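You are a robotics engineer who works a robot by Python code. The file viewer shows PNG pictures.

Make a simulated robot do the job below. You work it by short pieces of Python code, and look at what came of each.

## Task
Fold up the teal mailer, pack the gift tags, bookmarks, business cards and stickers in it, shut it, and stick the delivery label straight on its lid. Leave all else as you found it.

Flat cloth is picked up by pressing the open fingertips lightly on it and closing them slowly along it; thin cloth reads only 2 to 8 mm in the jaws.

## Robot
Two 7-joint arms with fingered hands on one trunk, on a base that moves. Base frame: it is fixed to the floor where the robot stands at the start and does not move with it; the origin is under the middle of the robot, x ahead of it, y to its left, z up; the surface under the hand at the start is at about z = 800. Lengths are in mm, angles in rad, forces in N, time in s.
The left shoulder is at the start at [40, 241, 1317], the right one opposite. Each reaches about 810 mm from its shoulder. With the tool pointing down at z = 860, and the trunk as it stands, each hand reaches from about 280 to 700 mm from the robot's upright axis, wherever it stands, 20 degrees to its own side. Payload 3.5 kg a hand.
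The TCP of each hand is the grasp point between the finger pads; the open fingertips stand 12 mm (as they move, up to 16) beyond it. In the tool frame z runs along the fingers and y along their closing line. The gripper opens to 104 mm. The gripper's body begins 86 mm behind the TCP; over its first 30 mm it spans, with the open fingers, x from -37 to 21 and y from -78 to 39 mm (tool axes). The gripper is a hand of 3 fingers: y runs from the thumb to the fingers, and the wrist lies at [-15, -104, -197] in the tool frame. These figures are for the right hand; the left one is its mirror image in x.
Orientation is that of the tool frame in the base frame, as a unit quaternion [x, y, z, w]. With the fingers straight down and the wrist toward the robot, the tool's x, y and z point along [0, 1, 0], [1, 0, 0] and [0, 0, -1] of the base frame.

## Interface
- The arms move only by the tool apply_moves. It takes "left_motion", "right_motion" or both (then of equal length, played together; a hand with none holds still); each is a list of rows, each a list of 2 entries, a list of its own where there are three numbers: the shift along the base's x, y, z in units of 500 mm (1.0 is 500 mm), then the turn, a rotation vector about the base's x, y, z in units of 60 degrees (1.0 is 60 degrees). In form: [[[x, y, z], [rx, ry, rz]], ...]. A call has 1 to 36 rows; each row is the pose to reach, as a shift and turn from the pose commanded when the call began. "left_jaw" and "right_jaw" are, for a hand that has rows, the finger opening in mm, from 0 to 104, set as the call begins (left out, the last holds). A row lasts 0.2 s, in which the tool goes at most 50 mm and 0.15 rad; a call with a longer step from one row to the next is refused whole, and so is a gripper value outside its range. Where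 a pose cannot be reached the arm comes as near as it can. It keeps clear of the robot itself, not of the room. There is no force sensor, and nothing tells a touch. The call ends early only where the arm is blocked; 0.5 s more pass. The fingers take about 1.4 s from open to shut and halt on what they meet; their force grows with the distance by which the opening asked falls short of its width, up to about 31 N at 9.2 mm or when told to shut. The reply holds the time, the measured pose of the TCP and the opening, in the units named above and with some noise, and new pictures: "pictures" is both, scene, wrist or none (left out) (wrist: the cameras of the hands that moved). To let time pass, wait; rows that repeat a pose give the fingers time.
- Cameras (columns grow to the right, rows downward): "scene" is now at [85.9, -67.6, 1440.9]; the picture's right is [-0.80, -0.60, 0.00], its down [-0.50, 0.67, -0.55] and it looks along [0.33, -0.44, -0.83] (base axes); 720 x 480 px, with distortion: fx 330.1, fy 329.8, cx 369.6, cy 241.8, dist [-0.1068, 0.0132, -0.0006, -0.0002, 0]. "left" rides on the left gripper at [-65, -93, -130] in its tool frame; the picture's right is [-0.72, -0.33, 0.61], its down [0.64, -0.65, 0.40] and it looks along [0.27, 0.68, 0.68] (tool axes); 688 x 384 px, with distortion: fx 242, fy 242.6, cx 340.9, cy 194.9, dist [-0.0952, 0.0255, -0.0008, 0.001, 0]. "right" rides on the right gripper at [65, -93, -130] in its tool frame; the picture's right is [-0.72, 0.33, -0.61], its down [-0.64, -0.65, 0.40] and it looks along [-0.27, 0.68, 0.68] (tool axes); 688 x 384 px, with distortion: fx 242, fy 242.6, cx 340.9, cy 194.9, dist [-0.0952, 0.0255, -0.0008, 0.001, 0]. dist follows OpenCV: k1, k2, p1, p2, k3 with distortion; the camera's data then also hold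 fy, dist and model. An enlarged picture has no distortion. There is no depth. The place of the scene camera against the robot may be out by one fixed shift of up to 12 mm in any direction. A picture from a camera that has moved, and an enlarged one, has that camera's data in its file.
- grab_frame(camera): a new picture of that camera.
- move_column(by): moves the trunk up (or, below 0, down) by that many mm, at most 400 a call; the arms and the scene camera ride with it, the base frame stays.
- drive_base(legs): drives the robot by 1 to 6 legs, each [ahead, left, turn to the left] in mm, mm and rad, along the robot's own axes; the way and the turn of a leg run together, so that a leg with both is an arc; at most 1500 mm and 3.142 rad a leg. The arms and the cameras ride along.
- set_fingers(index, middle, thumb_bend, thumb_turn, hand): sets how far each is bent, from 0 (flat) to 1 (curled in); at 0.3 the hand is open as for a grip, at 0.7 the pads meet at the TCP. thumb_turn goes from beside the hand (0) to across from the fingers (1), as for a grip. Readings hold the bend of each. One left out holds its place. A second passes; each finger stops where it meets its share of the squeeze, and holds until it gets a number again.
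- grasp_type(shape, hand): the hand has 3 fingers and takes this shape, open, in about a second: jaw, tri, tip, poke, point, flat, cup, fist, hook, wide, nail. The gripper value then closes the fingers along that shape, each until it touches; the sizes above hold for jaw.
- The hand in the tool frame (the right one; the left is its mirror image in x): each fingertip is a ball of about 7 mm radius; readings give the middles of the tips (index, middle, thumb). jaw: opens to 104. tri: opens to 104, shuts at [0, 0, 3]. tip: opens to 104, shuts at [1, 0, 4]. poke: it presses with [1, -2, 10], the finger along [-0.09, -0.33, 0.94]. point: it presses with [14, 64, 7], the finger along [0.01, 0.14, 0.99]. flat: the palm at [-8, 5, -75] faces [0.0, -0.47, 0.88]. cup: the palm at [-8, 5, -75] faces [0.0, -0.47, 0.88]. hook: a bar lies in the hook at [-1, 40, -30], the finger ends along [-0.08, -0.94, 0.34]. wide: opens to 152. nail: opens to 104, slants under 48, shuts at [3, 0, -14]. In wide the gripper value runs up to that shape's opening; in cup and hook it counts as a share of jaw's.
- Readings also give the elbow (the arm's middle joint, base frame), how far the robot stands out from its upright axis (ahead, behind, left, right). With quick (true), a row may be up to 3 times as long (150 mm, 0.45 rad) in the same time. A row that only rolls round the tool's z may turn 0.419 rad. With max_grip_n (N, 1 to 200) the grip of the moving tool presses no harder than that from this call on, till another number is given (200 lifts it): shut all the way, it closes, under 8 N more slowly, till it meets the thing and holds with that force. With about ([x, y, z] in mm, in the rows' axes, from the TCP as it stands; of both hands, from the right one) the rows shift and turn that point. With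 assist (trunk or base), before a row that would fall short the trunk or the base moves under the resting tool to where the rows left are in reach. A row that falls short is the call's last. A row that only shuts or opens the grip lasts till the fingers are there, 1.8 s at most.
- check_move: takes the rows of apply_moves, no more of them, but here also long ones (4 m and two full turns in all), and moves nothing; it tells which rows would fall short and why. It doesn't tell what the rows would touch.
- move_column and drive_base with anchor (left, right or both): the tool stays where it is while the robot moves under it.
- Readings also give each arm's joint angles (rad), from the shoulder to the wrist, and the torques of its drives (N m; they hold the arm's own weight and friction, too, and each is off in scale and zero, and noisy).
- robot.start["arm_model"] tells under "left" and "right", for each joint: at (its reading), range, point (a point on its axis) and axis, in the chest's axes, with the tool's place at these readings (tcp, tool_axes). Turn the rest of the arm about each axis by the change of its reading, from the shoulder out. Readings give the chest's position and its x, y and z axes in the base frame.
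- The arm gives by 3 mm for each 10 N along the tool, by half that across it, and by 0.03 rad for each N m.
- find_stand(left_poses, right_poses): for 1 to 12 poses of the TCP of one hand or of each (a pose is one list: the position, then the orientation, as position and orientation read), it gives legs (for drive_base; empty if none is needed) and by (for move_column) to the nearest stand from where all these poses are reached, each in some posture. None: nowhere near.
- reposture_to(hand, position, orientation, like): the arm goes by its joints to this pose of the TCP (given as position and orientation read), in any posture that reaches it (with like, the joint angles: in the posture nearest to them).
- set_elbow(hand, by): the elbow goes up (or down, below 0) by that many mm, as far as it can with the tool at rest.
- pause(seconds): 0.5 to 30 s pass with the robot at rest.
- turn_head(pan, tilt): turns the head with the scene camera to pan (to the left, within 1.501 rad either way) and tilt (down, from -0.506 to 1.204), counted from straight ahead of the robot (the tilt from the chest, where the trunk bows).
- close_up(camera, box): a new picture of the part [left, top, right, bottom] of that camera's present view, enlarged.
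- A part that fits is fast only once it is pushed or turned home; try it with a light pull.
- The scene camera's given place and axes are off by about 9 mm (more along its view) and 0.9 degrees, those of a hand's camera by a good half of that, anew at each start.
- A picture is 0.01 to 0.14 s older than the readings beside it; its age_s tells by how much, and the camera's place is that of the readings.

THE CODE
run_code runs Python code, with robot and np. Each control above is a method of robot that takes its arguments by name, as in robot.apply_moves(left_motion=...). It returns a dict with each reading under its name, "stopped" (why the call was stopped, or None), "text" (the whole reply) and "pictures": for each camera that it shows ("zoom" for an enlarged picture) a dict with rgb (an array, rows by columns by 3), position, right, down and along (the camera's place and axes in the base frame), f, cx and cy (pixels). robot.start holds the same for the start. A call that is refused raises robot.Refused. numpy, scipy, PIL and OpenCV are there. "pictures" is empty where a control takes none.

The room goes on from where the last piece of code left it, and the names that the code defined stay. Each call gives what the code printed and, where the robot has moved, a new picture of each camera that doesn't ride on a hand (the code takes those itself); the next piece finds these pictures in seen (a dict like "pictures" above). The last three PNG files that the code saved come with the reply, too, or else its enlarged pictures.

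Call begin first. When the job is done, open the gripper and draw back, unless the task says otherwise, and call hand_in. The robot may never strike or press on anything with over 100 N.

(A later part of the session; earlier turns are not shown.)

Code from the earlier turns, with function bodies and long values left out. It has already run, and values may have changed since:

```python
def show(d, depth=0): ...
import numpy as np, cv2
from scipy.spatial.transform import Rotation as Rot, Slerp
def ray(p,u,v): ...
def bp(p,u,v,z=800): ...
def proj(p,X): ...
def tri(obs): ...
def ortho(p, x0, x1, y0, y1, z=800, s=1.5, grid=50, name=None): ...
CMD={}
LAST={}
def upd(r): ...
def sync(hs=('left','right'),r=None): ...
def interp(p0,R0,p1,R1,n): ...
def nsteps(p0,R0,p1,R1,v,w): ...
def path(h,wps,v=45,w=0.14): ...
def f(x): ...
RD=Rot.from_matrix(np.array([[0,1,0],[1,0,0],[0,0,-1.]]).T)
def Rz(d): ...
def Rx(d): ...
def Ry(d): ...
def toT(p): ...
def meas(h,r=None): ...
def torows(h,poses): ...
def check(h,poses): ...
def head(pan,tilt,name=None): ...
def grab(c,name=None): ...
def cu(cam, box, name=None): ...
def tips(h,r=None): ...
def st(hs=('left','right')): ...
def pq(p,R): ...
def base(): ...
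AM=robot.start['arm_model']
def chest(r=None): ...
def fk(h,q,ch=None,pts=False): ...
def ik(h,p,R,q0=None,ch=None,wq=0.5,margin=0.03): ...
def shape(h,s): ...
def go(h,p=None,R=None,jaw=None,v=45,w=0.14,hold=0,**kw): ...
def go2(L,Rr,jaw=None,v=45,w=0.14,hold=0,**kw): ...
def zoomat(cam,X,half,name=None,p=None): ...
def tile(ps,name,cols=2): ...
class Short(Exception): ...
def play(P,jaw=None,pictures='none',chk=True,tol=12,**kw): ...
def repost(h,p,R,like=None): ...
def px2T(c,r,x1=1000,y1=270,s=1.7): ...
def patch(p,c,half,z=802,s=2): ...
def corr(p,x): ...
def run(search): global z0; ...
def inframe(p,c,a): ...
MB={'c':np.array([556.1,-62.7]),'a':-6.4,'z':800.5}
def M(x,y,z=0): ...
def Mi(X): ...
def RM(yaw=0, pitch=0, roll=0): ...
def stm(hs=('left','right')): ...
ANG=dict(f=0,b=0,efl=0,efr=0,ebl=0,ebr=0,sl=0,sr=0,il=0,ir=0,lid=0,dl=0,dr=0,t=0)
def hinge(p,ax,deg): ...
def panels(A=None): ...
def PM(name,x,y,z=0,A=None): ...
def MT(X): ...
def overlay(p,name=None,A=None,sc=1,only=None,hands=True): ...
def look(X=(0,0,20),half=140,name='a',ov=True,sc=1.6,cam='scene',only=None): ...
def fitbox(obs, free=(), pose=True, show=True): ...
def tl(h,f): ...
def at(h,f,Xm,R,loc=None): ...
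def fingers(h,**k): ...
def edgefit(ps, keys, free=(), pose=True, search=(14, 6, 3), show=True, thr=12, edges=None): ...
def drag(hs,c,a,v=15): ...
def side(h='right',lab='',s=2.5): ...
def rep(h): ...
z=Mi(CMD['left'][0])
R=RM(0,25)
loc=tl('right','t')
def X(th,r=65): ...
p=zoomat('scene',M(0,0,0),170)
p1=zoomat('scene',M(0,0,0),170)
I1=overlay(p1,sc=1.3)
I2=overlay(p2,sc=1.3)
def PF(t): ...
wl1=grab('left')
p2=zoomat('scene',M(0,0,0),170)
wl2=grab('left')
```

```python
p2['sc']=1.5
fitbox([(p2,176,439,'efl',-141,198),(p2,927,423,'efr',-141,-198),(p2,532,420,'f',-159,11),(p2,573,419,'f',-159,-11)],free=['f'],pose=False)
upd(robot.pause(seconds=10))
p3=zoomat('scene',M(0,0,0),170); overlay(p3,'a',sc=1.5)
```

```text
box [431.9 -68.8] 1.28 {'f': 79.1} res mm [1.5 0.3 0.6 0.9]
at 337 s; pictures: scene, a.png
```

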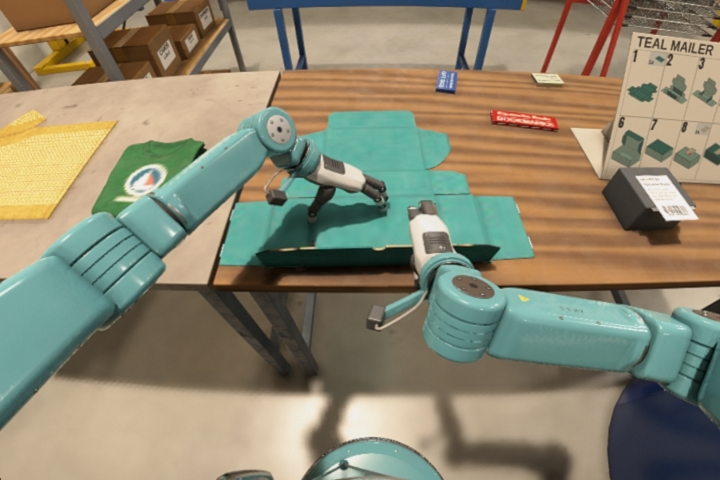

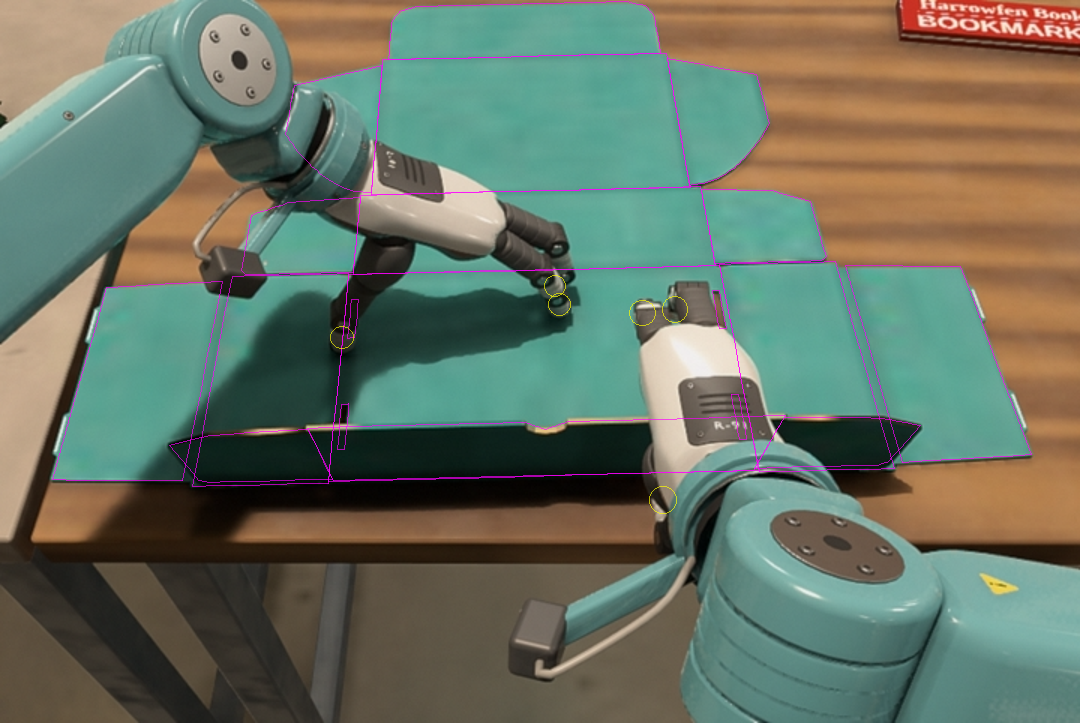

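```python
play({'right':[PF(t) for t in list(np.arange(70,130.1,7.5))+[135,139,141]]}); rep('right')
wl1=grab('left')
play({'right':[PF(t) for t in np.arange(130,69.9,-10)]}); rep('right')
p2=zoomat('scene',M(0,0,0),170); wl2=grab('left')
edgefit([p2],['t','ebr','il','ir','dl','dr'])
ANG['f']=89; overlay(p2,'a',sc=1.5); p2['sc']=1.5
tile([overlay(wl1,A={'f':139},only=['f','base','efr'],hands=False),overlay(wl2,only=['f','base','efr'])],'b')
```

```text
r [[66.2, -58.0, 55.0], [70.8, -76.5, 50.2], [-39.1, -64.7, 50.7]] err [-2.   0.5  3.2] [8.01, 0.7, 4.67, 1.68, -1.2, 0.55, 0.06] [0.21, 0.2, 0.38, 1.0]
r [[-11.5, -58.4, 80.9], [-6.0, -76.9, 77.0], [-113.2, -64.9, 56.7]] err [-1.7 -0.1 -0.8] [6.21, 0.21, 3.88, 3.68, -0.97, 0.31, 0.03] [0.21, 0.2, 0.39, 1.0]
box [433.9 -68.8] 1.92 {} n 146 of 194 med 0.55
at 341 s; pictures: scene, a.png, b.png
```

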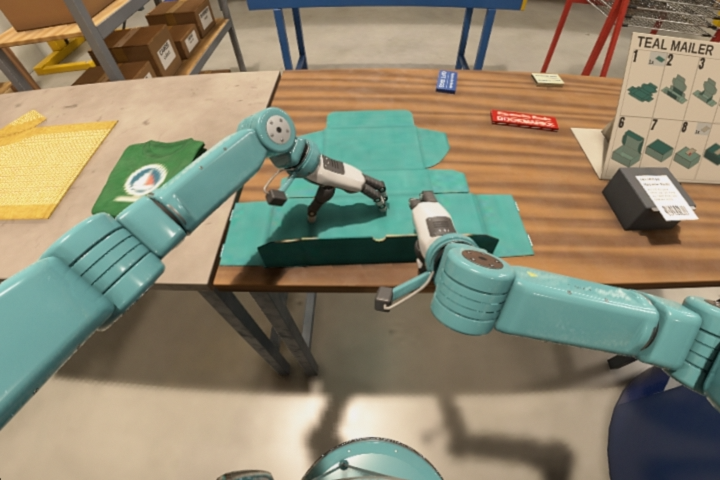

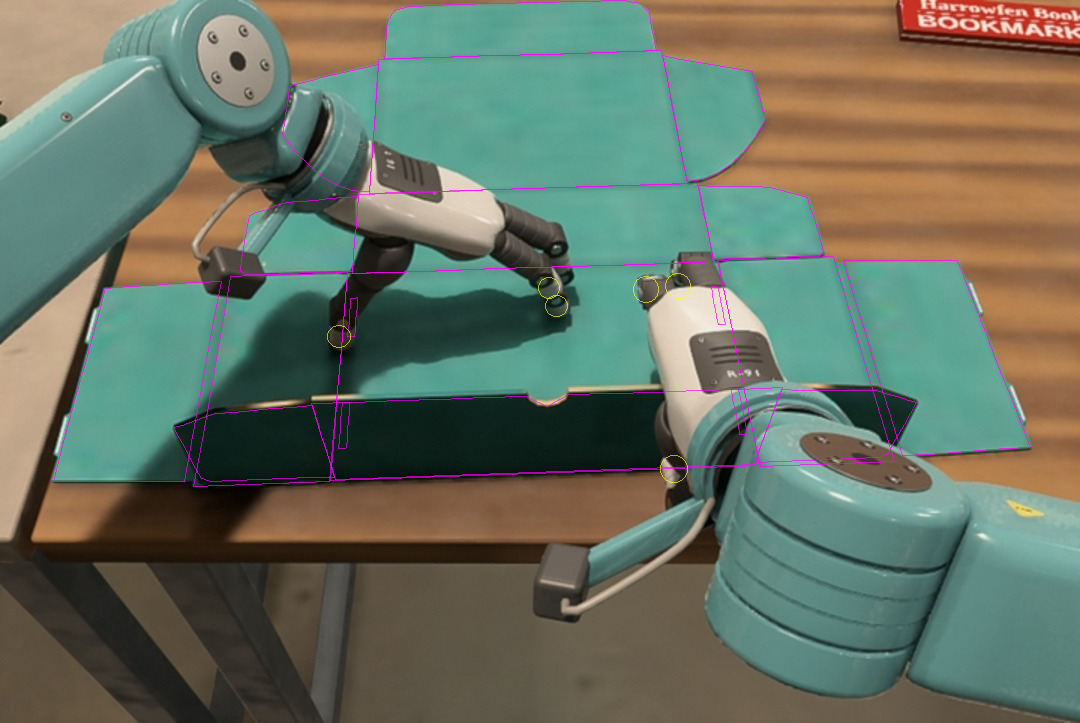

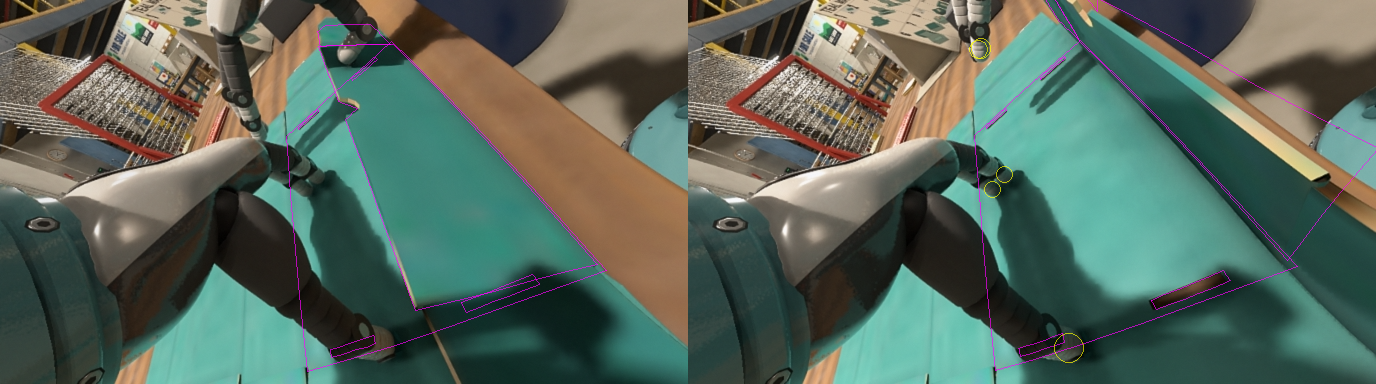

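```python
print(Mi(wl2['position']))
for f in (85,89,93,97): print(f,proj(wl2,MT(PM('f',-159,122,A={'f':f}))),proj(wl2,MT(PM('f',-159,11,A={'f':f}))))
wl3=grab('left'); wr3=grab('right')
tile([overlay(wl3,only=['f','base','efr'],sc=1.5),overlay(wr3,only=['f','base','efl'],sc=1.5)],'a',1)
p3=zoomat('scene',M(-80,100,40),60); overlay(p3,'b',sc=1.5)
```

```text
[-51.503 138.437 129.795]
85 [[760.9  122.91]] [[419.665 -11.201]]
89 [[690.105 148.7  ]] [[409.289  -2.334]]
93 [[640.05  170.169]] [[399.579   7.015]]
97 [[600.718 189.492]] [[390.606  16.74 ]]
at 341 s; pictures: a.png, b.png
```

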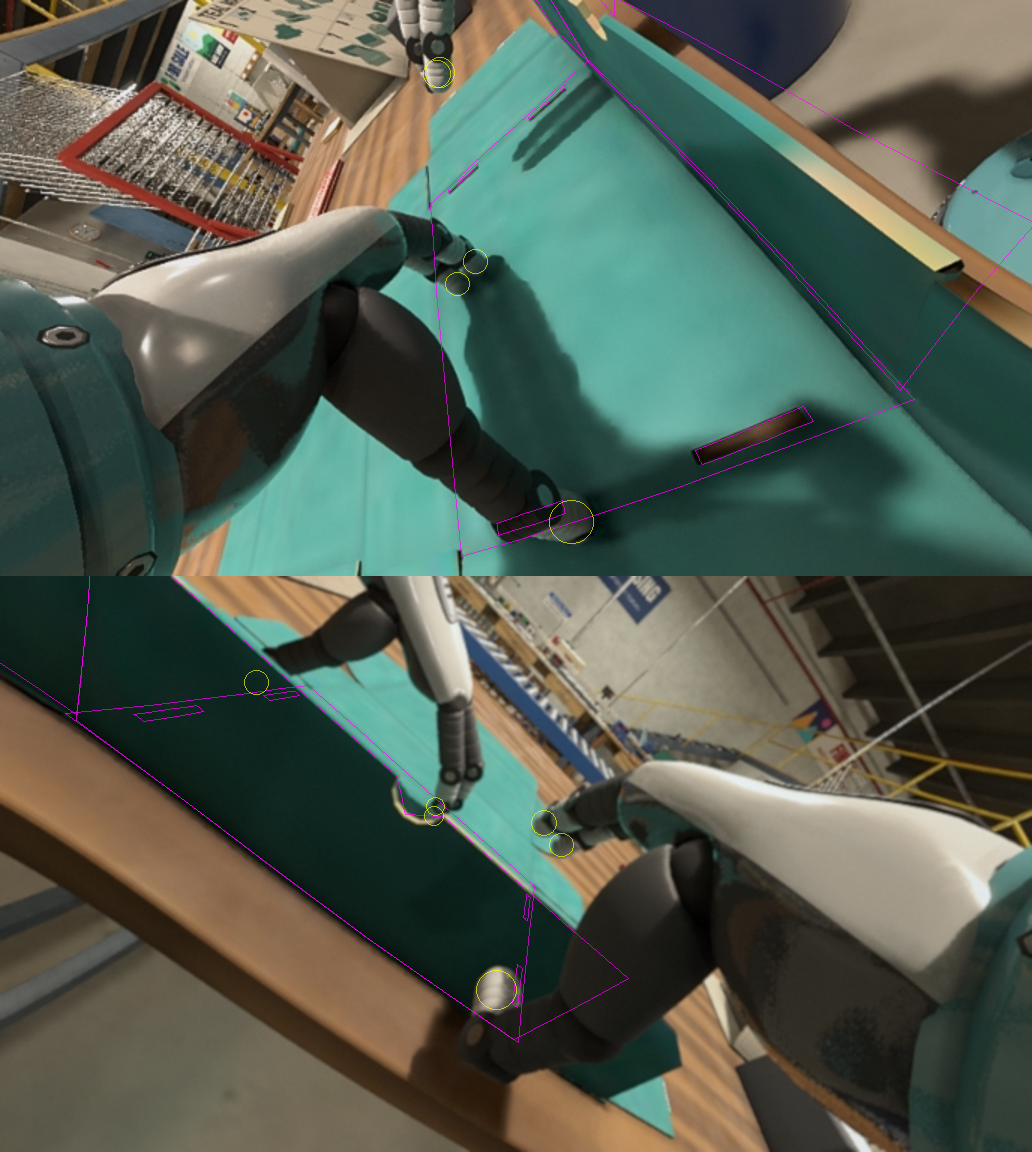

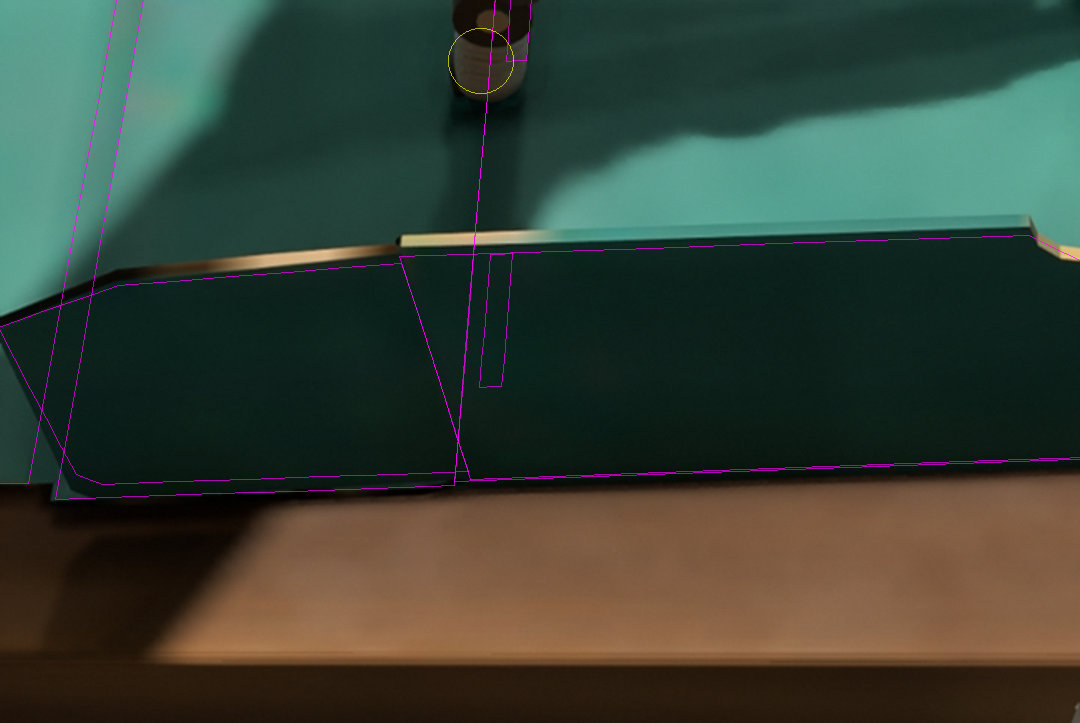

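```python
ANG['f']=94
go('right',*at('right','t',(-125,-65,110),RM(0,5),loc))
shape('right','jaw'); go('right',M(-85,-65,110),RM(0,5),jaw=70,hold=4)
li=(tl('right','i')+tl('right','m'))/2; print(li)
def PB(t): return at('right','i',Ry(t).apply([-64,0,8])+[-81,-65,-0.8],RM(0,5+(90-t)*0.3),li)
go('right',*PB(104),v=25)
def wallf():
    w=grab('left'); w['sc']=1; return w
W=[]
for tm in (52,):
    play({'right':[PB(t) for t in np.linspace(98,tm,8)]}); rep('right'); W.append(overlay(grab('left'),A={'f':tm},only=['f']))
    play({'right':[PB(t) for t in np.linspace(tm+8,104,6)]}); W.append(overlay(grab('left'),A={'f':94},only=['f']))
tile(W,'a')
p3=zoomat('scene',M(-80,100,40),60); overlay(p3,'b',sc=1.5)
```

```text
[-2.7  41.45  4.1 ]
r [[-114.7, -57.6, 54.4], [-113.8, -73.3, 54.8], [-195.9, -62.1, 31.6]] err [-1.2 -0.4 -0.6] [4.52, 0.28, 2.89, 4.48, -0.4, 0.25, 0.0] [0.43, 0.43, 0.42, 0.99]
at 349 s; pictures: scene, a.png, b.png
```

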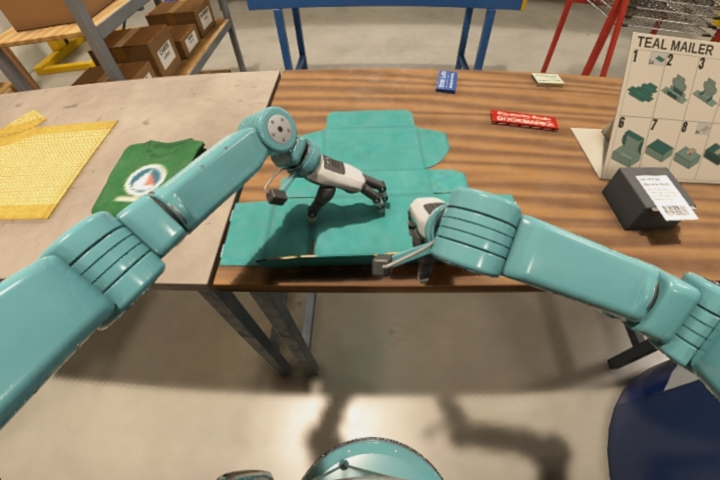

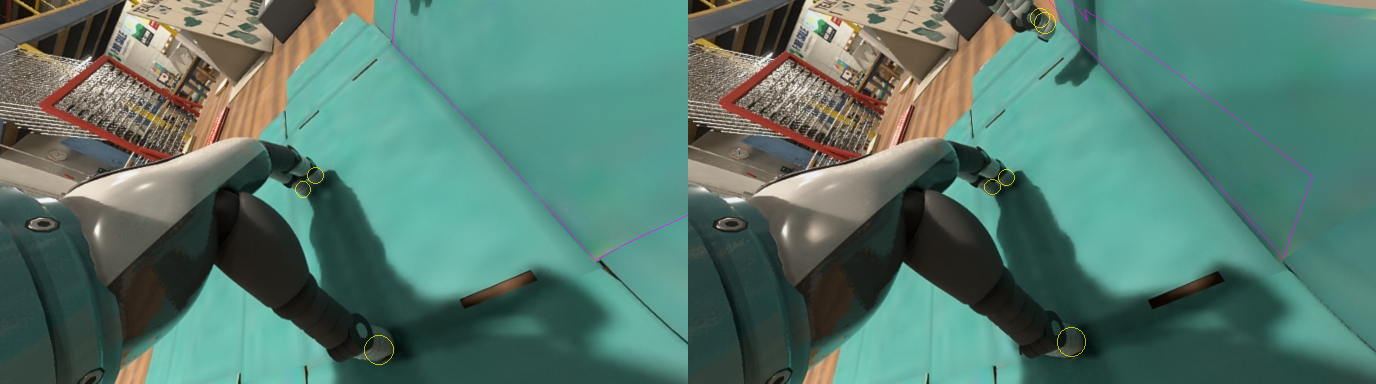

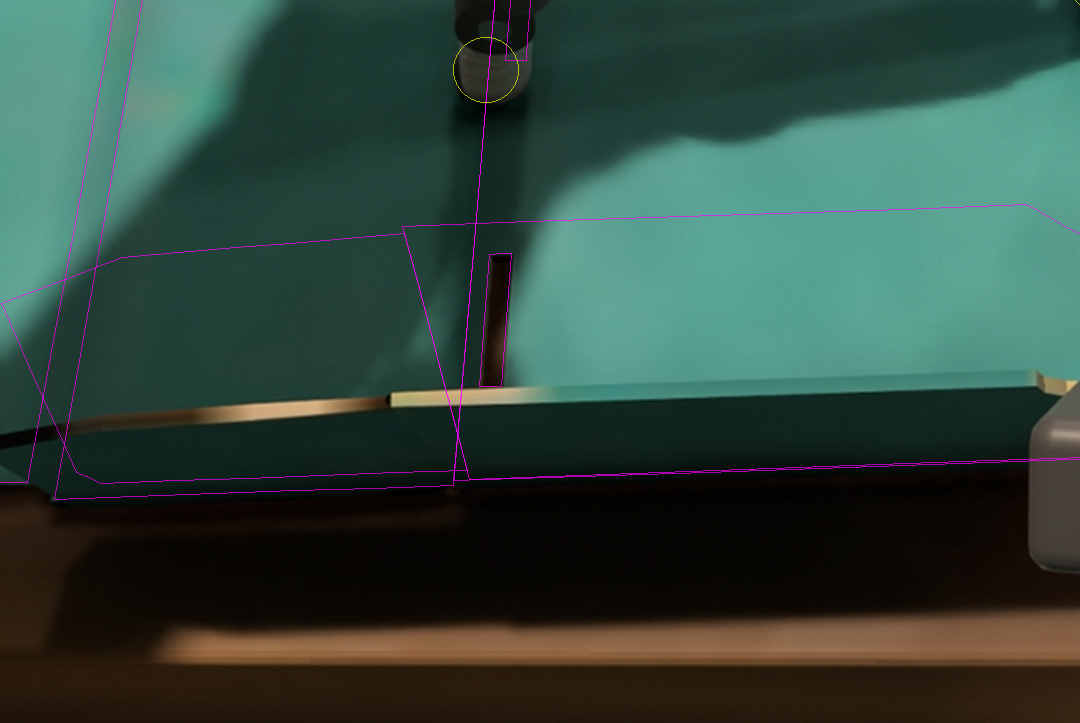

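```python
p3['sc']=1.5
fitbox([(p3,391,393,'f',-159,122),(p3,1035,370,'f',-159,11)],free=['f'],pose=False)
go2((CMD['left'][0]+[0,0,110],None),(CMD['right'][0]+[0,0,70],None))
src13 = r'''
def chest_at(bx,by,hd=0,z=1190):
    off=np.interp(z,[900,1060,1190,1319,1468],[200,105,54,22,7]); pit=np.interp(z,[900,1060,1190,1319,1468],[24,14.5,8,3.2,0.6])
    return np.r_[np.array([bx,by])+Rz(hd).apply([off,0,0])[:2],z], Rz(hd)*Ry(pit)
def iks(h,poses,ch=None,q0=None,verbose=True):
    q=LAST[h+'_joint angles'] if q0 is None else q0; rg=np.array(AM[h]['range']); out=[]
    for p,R in poses:
        q,e=ik(h,p,R,q,ch,wq=1.0); m=np.minimum(q-rg[:,0],rg[:,1]-q); P=fk(h,q,ch,True)[2]
        if verbose: print(h[0],'e %.1f'%e,'margin %.2f j%d'%(m.min(),m.argmin()+1),q.round(2),'elb',P[3].round(0),'wr',P[5].round(0))
        out.append((q,e))
    return out
def frame(z,y):
    z=np.array(z,float); z/=np.linalg.norm(z); y=np.array(y,float); y-=z*(y@z); y/=np.linalg.norm(y)
    return Rot.from_matrix(np.c_[np.cross(y,z),y,z])
'''
open('lib13.py','w').write(src13); exec(src13)
def PBK(th,beta=20,gam=18,u=72,y=-112):
    b,g=np.radians(beta),np.radians(gam)
    z=np.array([-np.sin(b)*np.cos(g),np.cos(b)*np.cos(g),-np.sin(g)])
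    Rw=Ry(-th)
    return M(*(Rw.apply([u,y,0])+[81,0,-0.8])), Rz(MB['a'])*Rw*frame(z,[0,0,-1])
sv=dict(MB); MB['c']=np.array([450.,-50]); 
for a in (-40,-60):
    MB['a']=a; print(a)
    ch=chest_at(-20,-130)
    iks('right',[PBK(t) for t in (90,60,30,10,60,110,136)],ch)
MB.update(sv)
```

```text
box [433.9 -68.8] 1.92 {'f': 69.8} res mm [0.1 0.1]
-40
r e 0.1 margin 0.21 j7 [ 0.5   0.44 -1.37  1.99 -0.93 -1.53  2.79] elb [ 160. -474.  923.] wr [ 220. -201.  912.]
r e 0.0 margin 0.19 j7 [ 0.54  0.55 -1.11  2.14 -0.27 -1.41  2.82] elb [ 172. -507.  944.] wr [ 279. -250.  977.]
r e 0.0 margin 0.24 j7 [ 0.59  0.63 -0.88  2.    0.44 -1.21  2.76] elb [ 182. -531.  964.] wr [ 355. -314.  995.]
r e 0.0 margin 0.41 j7 [ 0.6   0.62 -0.76  1.78  0.89 -1.13  2.59] elb [ 187. -530.  967.] wr [ 405. -356.  978.]
r e 0.0 margin 0.25 j7 [ 0.48  0.52 -1.03  2.14 -0.29 -1.39  2.75] elb [ 159. -499.  934.] wr [ 279. -250.  977.]
r e 0.0 margin 0.21 j7 [ 0.49  0.37 -1.5   1.77 -1.29 -1.59  2.79] elb [ 155. -452.  913.] wr [ 199. -182.  851.]
r e 0.0 margin 0.18 j7 [ 0.51  0.25 -1.65  1.37 -1.62 -1.73  2.82] elb [ 161. -418.  908.] wr [ 197. -181.  763.]
-60
r e 0.0 margin 0.03 j6 [ 0.46  0.16 -1.45  1.84 -1.07 -1.98  2.79] elb [ 152. -391.  901.] wr [ 183. -113.  912.]
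r e 0.0 margin 0.10 j7 [ 0.37  0.3  -1.15  2.14 -0.64 -1.8   2.91] elb [ 133. -434.  902.] wr [ 221. -179.  977.]
r e 0.0 margin 0.03 j7 [ 0.25  0.42 -0.76  2.23 -0.04 -1.54  2.97] elb [ 106. -474.  907.] wr [ 271. -265.  995.]
r e 0.0 margin 0.05 j7 [ 0.19  0.47 -0.54  2.14  0.39 -1.33  2.95] elb [  93. -495.  914.] wr [ 303. -322.  978.]
r e 0.0 margin 0.15 j7 [ 0.31  0.27 -1.09  2.14 -0.68 -1.77  2.85] elb [ 118. -427.  897.] wr [ 221. -180.  977.]
r e 0.0 margin 0.03 j6 [ 0.42  0.07 -1.51  1.56 -1.36 -1.97  2.69] elb [ 139. -363.  896.] wr [168. -88. 851.]
r e 0.0 margin 0.03 j6 [ 0.39 -0.04 -1.55  1.11 -1.66 -1.98  2.65] elb [ 128. -329.  896.] wr [167. -86. 763.]
at 350 s; pictures: scene
```

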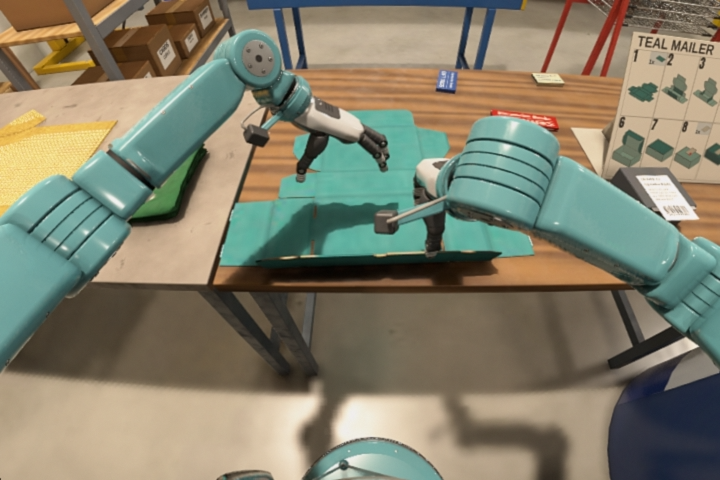

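```python
go2((M(-90,110,150),RM(-10,10)),([400,-330,1000],Rz(20)*RD))
shape('left','jaw')
def PW(y,r,back=0,f=None):
    f=ANG['f'] if f is None else f
    return M(*(Ry(f).apply([-r-back,0,0])+[-81,y,-0.8])), RM(0,90-f)
go('left',*PW(28,58,50),jaw=36,hold=2)
go('left',*PW(28,58),v=15); rep('left')
tile([overlay(grab('left'),only=['f','base']),overlay(zoomat('scene',M(-90,28,60),90))],'a')
```

```text
l [[-77.6, 24.3, 58.3], [-78.0, 41.8, 58.6], [-126.2, 30.5, 42.5]] err [-1.6  2.5  0.3] [8.54, -0.86, 2.76, 4.47, -0.91, 0.29, 0.31] [0.56, 0.56, 0.56, 1.0]
at 357 s; pictures: scene, a.png
```

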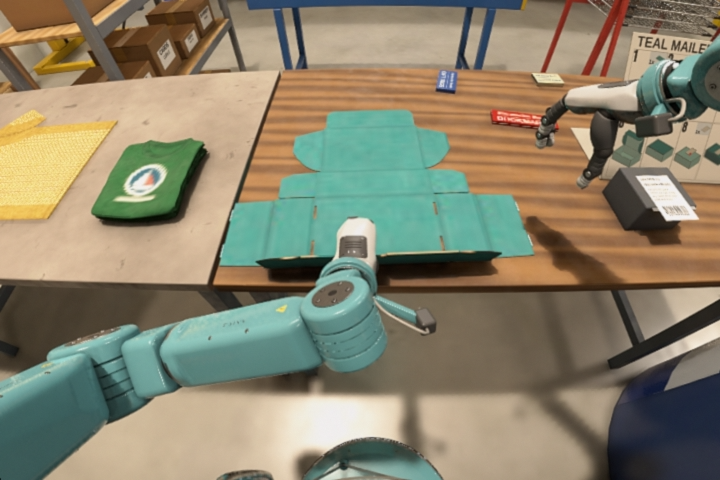

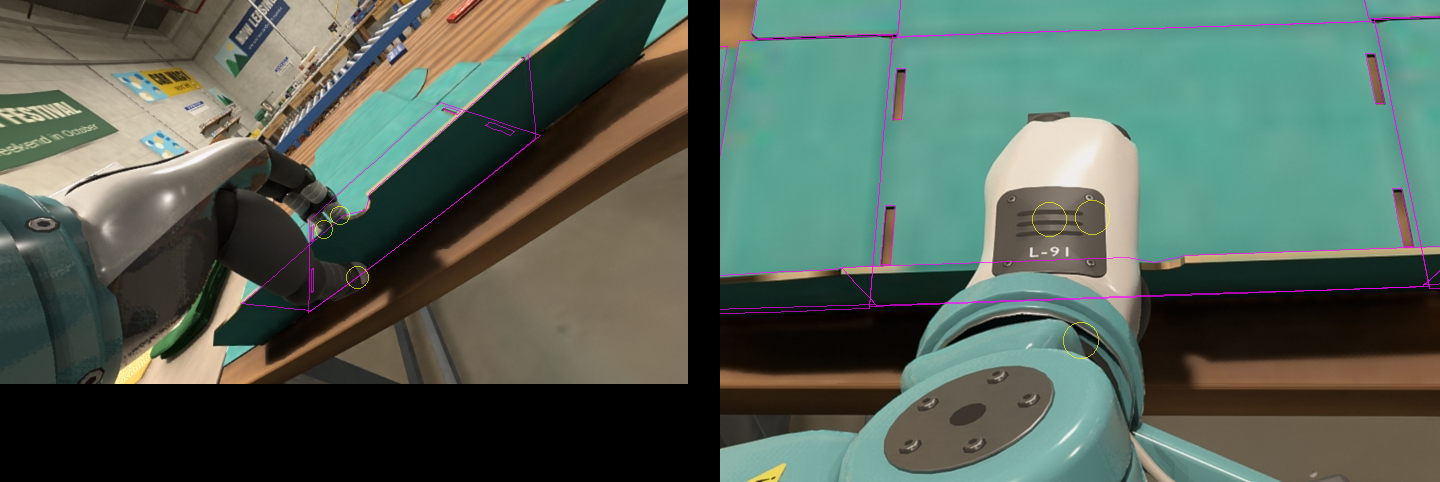

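```python
go('left',jaw=0,hold=6,max_grip_n=20); rep('left'); print(LAST['left_grip_width'])
go('left',CMD['left'][0]+[0,0,6],v=6)
drag(['left'],[457,-50],-33,v=10); rep('left')
p=zoomat('scene',M(60,0,0),250); overlay(p,'a',sc=1.5)
```

```text
l [[-97.4, 28.3, 53.5], [-95.6, 41.5, 53.6], [-109.2, 31.1, 49.7]] err [-2.   2.4  0.7] [9.17, -0.85, 2.68, 4.08, -0.87, 0.09, 0.29] [0.71, 0.71, 0.7, 1.0]
0.0
l [[-96.6, 23.7, 58.6], [-99.4, 37.7, 58.5], [-108.4, 26.7, 56.0]] err [-1.9 -0.5  0.5] [11.1, 2.95, 4.51, 2.89, -0.43, 0.64, 0.31] [0.69, 0.71, 0.7, 1.0]
at 363 s; pictures: scene, a.png
```

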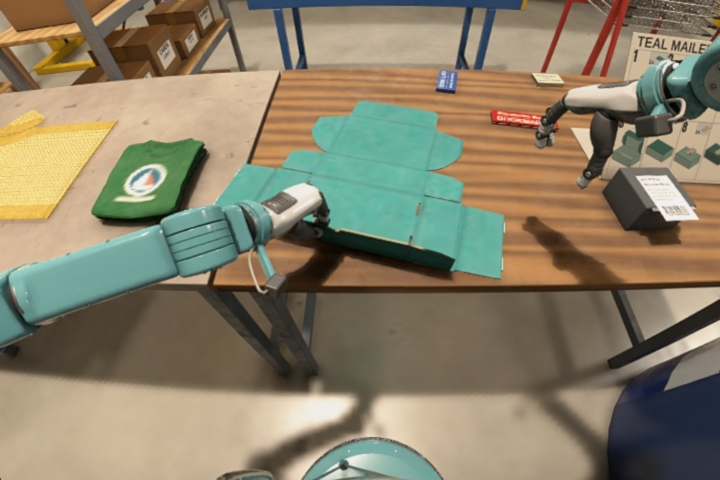

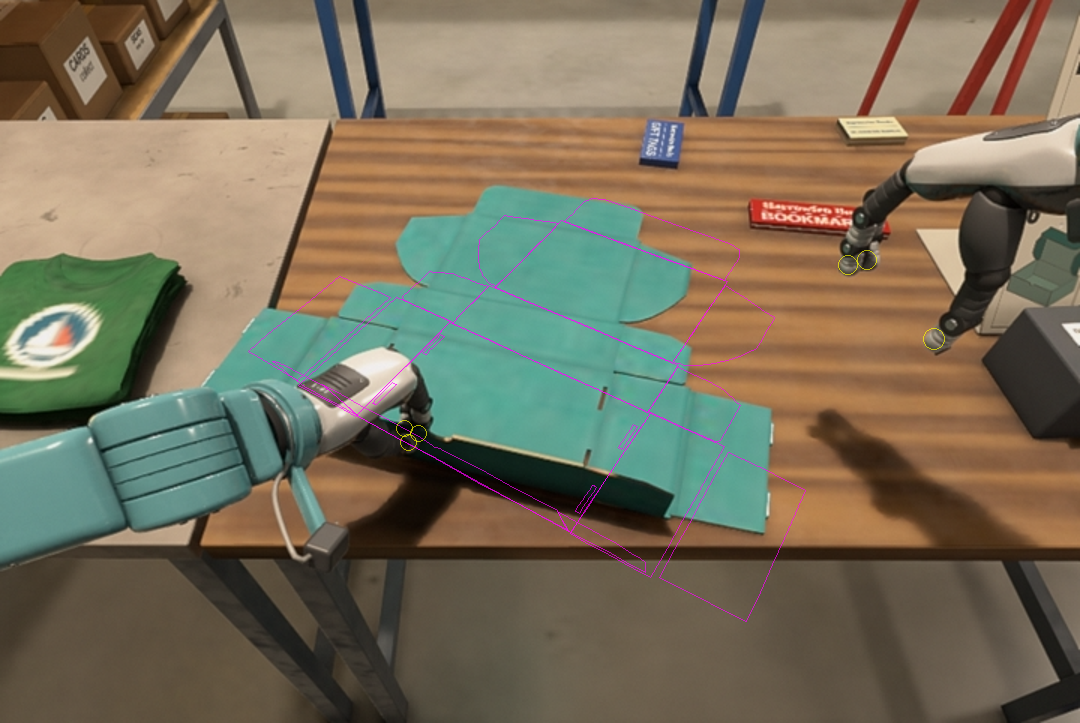

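```python
p['sc']=1.5
def slots(p,L):
    fitbox([(p,u,v,'base',x,y) for u,v,x,y in L])
fitbox([(p,602,398,'base',42.5,-119.3),(p,772,409,'ir',75,-286),(p,765,532,'ir',-75,-286),(p,267,309,'il',75,286),(p,690,266,'dr',284.5,-183)])
edgefit([p],['t','ebr','ebl','ir','dl','dr'])
print((RM(0,20).inv()*meas('left')[1]).as_rotvec(degrees=True))
go('left',jaw=0,hold=3,max_grip_n=200); rep('left')
p=zoomat('scene',M(60,0,0),250); edgefit([p],['t','ebr','ebl','ir','dl','dr'])
p0,R0=CMD['left']
go('left',p0+[25,25,10],Rz(-25)*R0,v=6,w=0.06); rep('left')
p=zoomat('scene',M(60,0,0),250); overlay(p,'a',sc=1.5); p['sc']=1.5
```

```text
box [468.9 -27.2] -15.8 {} res mm [1.6 1.2 1.7 2.7 3.4]
box [470.  -26.7] -15.89 {} n 167 of 170 med 0.51
[ 0.06  -5.792 16.122]
l [[-92.2, 22.8, 57.4], [-90.2, 39.4, 58.3], [-101.6, 32.0, 55.5]] err [-2.1  0.   0.3] [10.92, 2.31, 4.46, 3.01, -0.55, 0.67, 0.2] [0.7, 0.71, 0.7, 1.0]
box [464.7 -33.5] -20.21 {} n 167 of 170 med 0.43
l [[-78.6, 54.5, 68.4], [-68.8, 70.1, 68.6], [-84.0, 66.8, 65.8]] err [-0.8  0.1  0.7] [13.57, -0.51, 4.41, -0.47, -0.12, 0.72, 0.15] [0.7, 0.71, 0.7, 1.0]
at 366 s; pictures: scene, a.png
```

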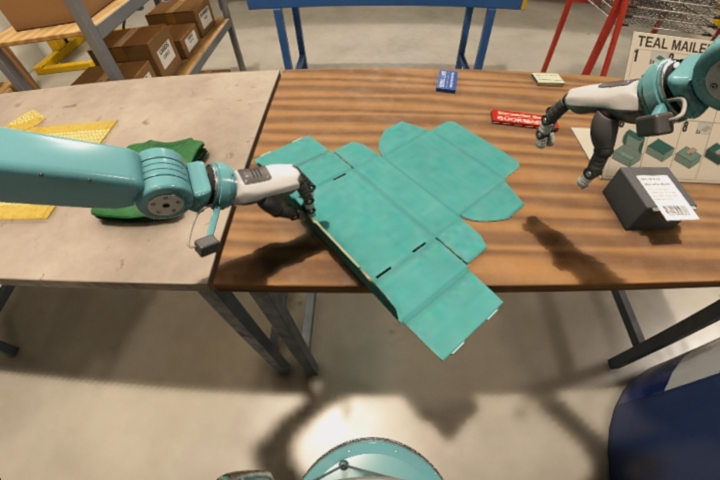

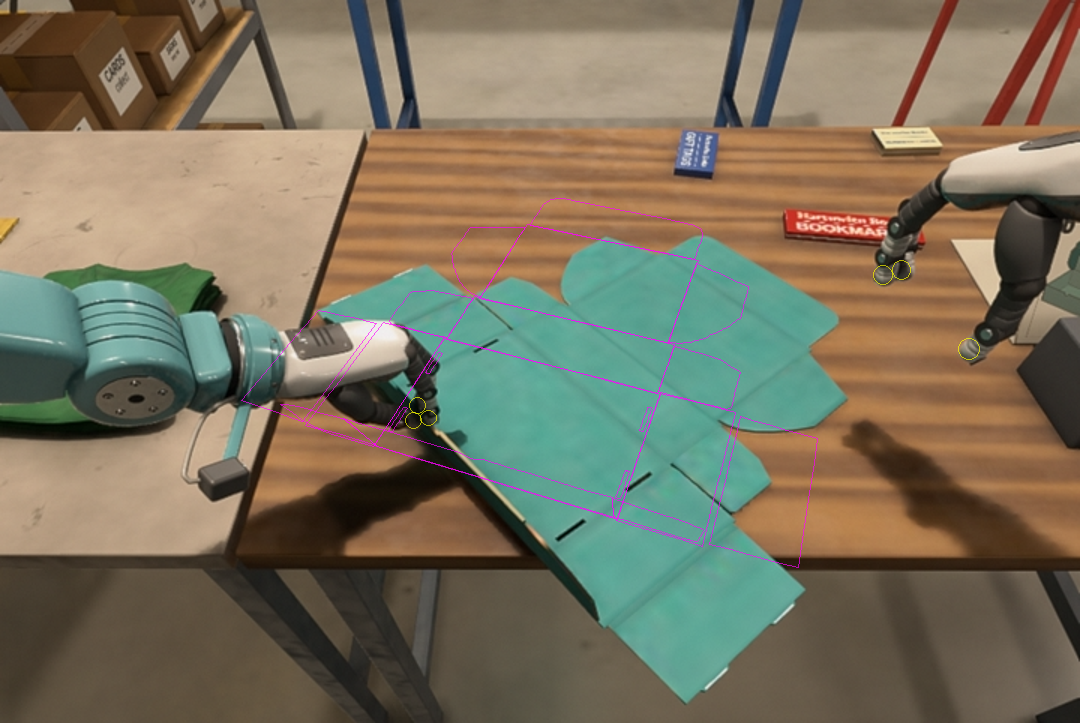

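```python
p0,R0=CMD['left']
go('left',p0+[50,20,0],Rz(-18)*R0,v=6,w=0.05); rep('left')
go('left',CMD['left'][0]+[0,0,-16],v=6); stm(['left'])
# guess from the hand
ph,Rh=meas('left'); a=np.degrees(np.arctan2(*Rh.apply([0,1,0])[[1,0]]))+5
MB['a']=a; MB['c']=ph[:2]-Rz(a).apply([-101,28,0])[:2]; print(MB)
p=zoomat('scene',M(60,0,0),250)
edgefit([p],['t','ebr','ebl','ir','dl','dr'],search=(30,20,10,5,3))
overlay(p,'a',sc=1.5); p['sc']=1.5
```

```text
l [[-41.8, 89.4, 68.7], [-28.5, 100.0, 68.3], [-43.2, 102.8, 66.1]] err [-1.1 -1.1  1. ] [15.6, 0.26, 2.76, -2.95, 0.18, 0.56, 0.35] [0.7, 0.71, 0.7, 1.0]
left M [-40.5  99.1  56.7] err [-1.4 -0.6  3.1] [-0.1 -0.1 -0. ] w 0.0 tips [[-42.2, 89.9, 54.8], [-28.8, 100.5, 54.4], [-43.5, 103.3, 52.2]] q [1.77, 0.45, -2.49, 1.12, 0.48, 0.73, 1.06]
{'c': array([467.277, -31.143]), 'a': np.float64(-71.06089166773864), 'z': 802.0}
box [466.  -26.4] -69.24 {} n 168 of 170 med 0.36
at 370 s; pictures: scene, a.png
```

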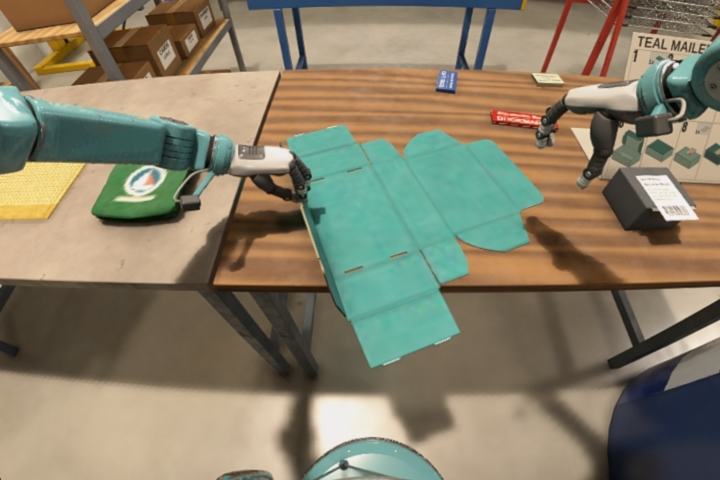

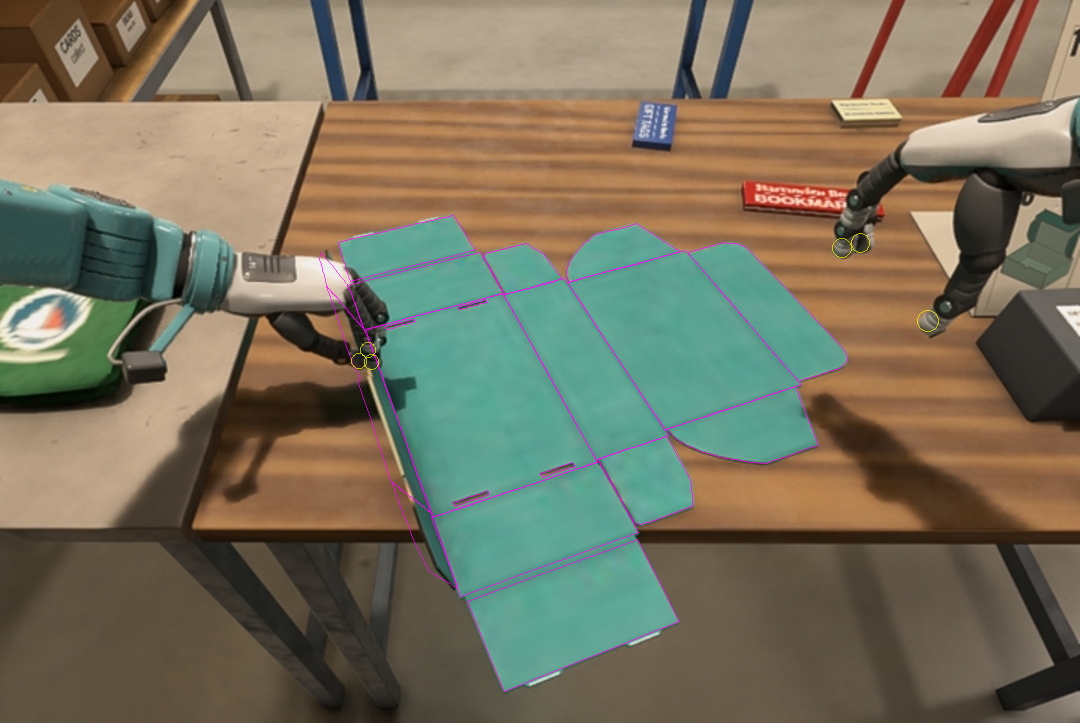

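```python
go('left',jaw=36,hold=5); ANG['f']=75
go('left',CMD['left'][0]-CMD['left'][1].apply([0,0,70]),v=20); st(['left'])
p=zoomat('scene',M(60,0,0),250)
edgefit([p],['t','ebr','ebl','ir','dl','dr'])
def PT(phi,y,lag=0,r=58,f=None):
    f=ANG['f'] if f is None else f
    X=Ry(f).apply([-r,0,0])+[-162,y,0]
    return M(*(Ry(phi).apply(X)+[81,0,-0.8])), RM(0,90-f-phi+lag)
for bx,by,z in ((-40,-110,1190),(-40,-110,1280)):
    ch=chest_at(bx,by,0,z); print(bx,by,z)
    iks('left',[PT(t,-40) for t in (0,20,40,55,65,75)],ch,q0=[1,0.5,-1.1,1.5,1,-1,-0.3])
    iks('right',[(M(120,10,10),RM(129))],ch)
p=zoomat('scene',M(-80,-60,40),90); overlay(p,'a',sc=1.5); p['sc']=1.5
```

```text
left tcp [454.8  97.3 922. ] err [-1.9  0.3  0.7] [ 0.1 -0.2  0.1] w 36.3 elbow [ 205.  346. 1219.] q [1.881, 0.621, -2.351, 1.271, 0.164, 0.71, 1.304]
   tips [[455.2, 71.6, 926.6], [472.4, 76.0, 927.2], [448.8, 119.9, 910.3]]
box [466.  -26.4] -69.2 {} n 168 of 170 med 0.42
-40 -110 1190
l e 0.0 margin 0.54 j4 [ 0.68  1.02 -0.87  1.98  1.54 -0.74 -0.65] elb [ 141.  375. 1044.] wr [ 355.  197. 1021.]
l e 0.0 margin 0.51 j4 [ 1.06  0.79 -1.    2.    1.29 -1.27 -0.18] elb [ 226.  328. 1062.] wr [ 388.  108. 1120.]
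l e 0.0 margin 0.34 j6 [ 1.37  0.42 -1.15  1.72  1.3  -1.67 -0.02] elb [ 307.  231. 1104.] wr [ 432.   -7. 1181.]
l e 0.0 margin 0.15 j6 [ 1.52  0.11 -1.25  1.32  1.31 -1.86 -0.05] elb [ 333.  135. 1139.] wr [ 468. -103. 1197.]
l e 0.0 margin 0.08 j6 [ 1.6  -0.16 -1.33  0.9   1.28 -1.93 -0.19] elb [ 326.   56. 1162.] wr [ 493. -167. 1192.]
l e 20.4 margin 0.03 j2 [ 1.7  -0.37 -1.57  0.55  1.44 -1.88 -0.31] elb [ 304.   -6. 1185.] wr [ 496. -210. 1184.]
r e 0.0 margin 0.71 j2 [ 1.02  0.31 -1.04  1.32  1.04 -1.01 -0.28] elb [ 270. -420. 1010.] wr [ 478. -233. 1009.]
-40 -110 1280
l e 0.0 margin 0.85 j4 [ 0.5   0.81 -0.82  1.66  1.58 -0.74 -0.97] elb [ 119.  335. 1082.] wr [ 355.  197. 1021.]
l e 0.0 margin 0.73 j4 [ 0.79  0.68 -0.94  1.78  1.15 -1.18 -0.38] elb [ 188.  302. 1101.] wr [ 388.  108. 1120.]
l e 0.0 margin 0.43 j6 [ 1.09  0.36 -1.1   1.56  1.08 -1.58 -0.19] elb [ 266.  213. 1135.] wr [ 432.   -7. 1181.]
l e 0.0 margin 0.25 j6 [ 1.26  0.04 -1.2   1.14  1.06 -1.76 -0.22] elb [ 295.  116. 1173.] wr [ 468. -103. 1197.]
l e 0.0 margin 0.12 j2 [ 1.38 -0.28 -1.26  0.58  1.02 -1.76 -0.39] elb [ 285.   20. 1210.] wr [ 493. -167. 1192.]
l e 35.5 margin 0.03 j2 [ 1.47 -0.37 -1.57  0.48  1.28 -1.7  -0.36] elb [ 278.   -6. 1229.] wr [ 479. -196. 1192.]
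r e 0.0 margin 0.53 j2 [ 0.91  0.13 -1.    0.86  1.12 -0.81 -0.63] elb [ 244. -366. 1085.] wr [ 478. -233. 1009.]
at 374 s; pictures: scene, a.png
```

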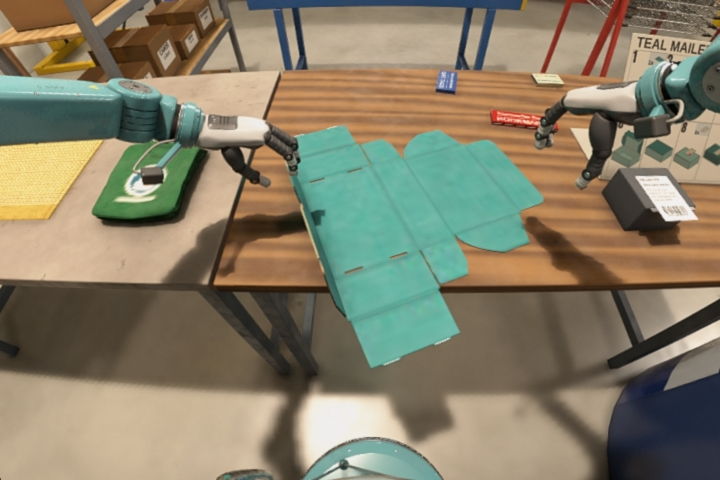

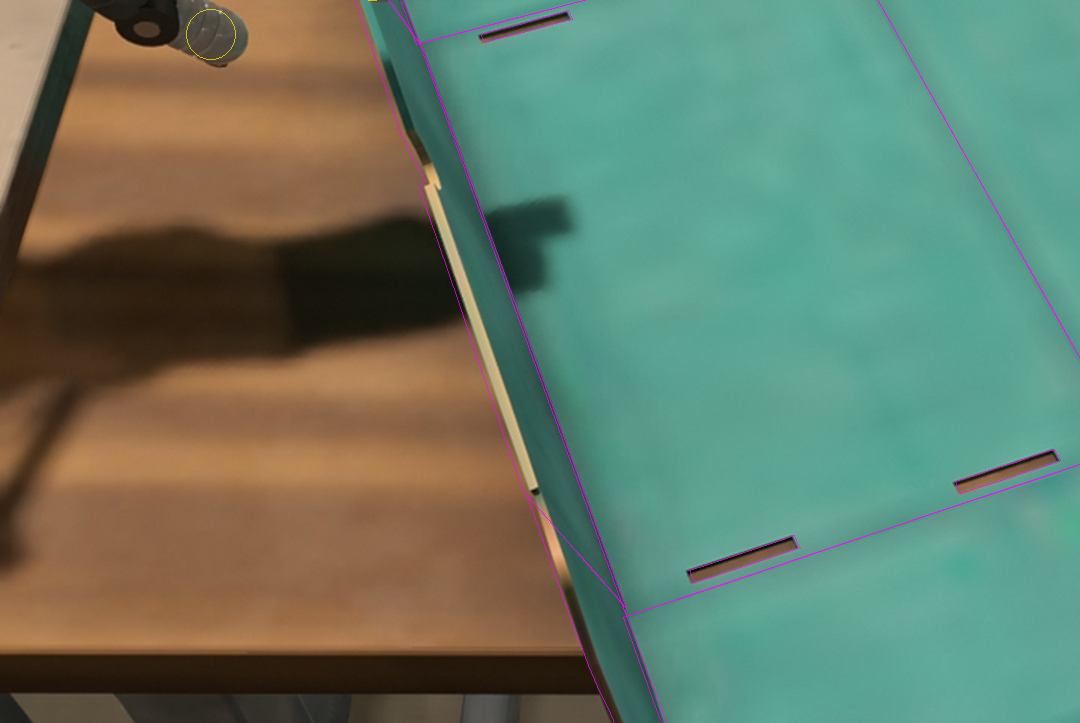

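```python
fitbox([(p,538,487,'f',-159,-122),(p,432,183,'f',-159,-11)],free=['f'],pose=False)
s=grab('scene'); print('drum',[bp(s,u,v,0).round(0) for u,v in [(609,440),(615,405),(615,470)]])
go2((CMD['left'][0]+[-60,40,80],None),([360,-300,1020],Rz(30)*RD))
r=upd(robot.drive_base(legs=[[85,-40,0]])); sync(); print(base(),r['stopped'])
p=zoomat('scene',M(60,0,0),280)
edgefit([p],['t','ebr','ebl','ir','dl','dr'])
P0=PW(-40,58,60)
q,e=ik('left',*P0,[0.68,1.02,-0.87,1.98,1.54,-0.74,-0.65]); print(q,e)
q1,e=ik('left',P0[0]+[0,0,80],P0[1],q); print(q1,e)
repost('left',P0[0]+[0,0,80],P0[1],q1); st(['left'])
go('right',M(120,10,60),RM(129),jaw=50); st(['right'])
```

```text
box [466.  -26.4] -69.2 {'f': 77.9} res mm [0.5 0.2]
drum [array([  76., -916.,    0.]), array([ 195., -983.,    0.]), array([ -22., -908.,    0.])]
(array([-35.1, -94. ]), np.float64(0.0)) None
box [466.4 -26.3] -69.23 {} n 168 of 170 med 0.42
[ 0.799  1.033 -0.852  2.09   1.487 -0.88  -0.444] 0.0009286599630459278
[ 0.967  1.05  -0.779  2.156  1.588 -1.031 -0.313] 0.0005417934239522577
left tcp [391.7  58.6 995.7] err [ 0.2  0.3 -0.9] [ 0.1 -0.4 -0.1] w 35.9 elbow [ 175.  393. 1087.] q [0.953, 1.04, -0.761, 2.155, 1.58, -1.044, -0.314]
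   tips [[395.3, 32.8, 996.7], [411.8, 39.0, 997.4], [382.7, 81.8, 987.4]]
right tcp [ 520.2 -133.4  863. ] err [1.9 1.6 1. ] [-0.1 -0.1  0.3] w 49.5 elbow [ 277. -422. 1032.] q [1.072, 0.374, -1.016, 1.435, 1.077, -1.103, -0.223]
   tips [[530.5, -102.3, 858.1], [545.8, -111.3, 859.4], [504.6, -162.4, 859.9]]
at 382 s; pictures: scene, 678_zoom.png
```

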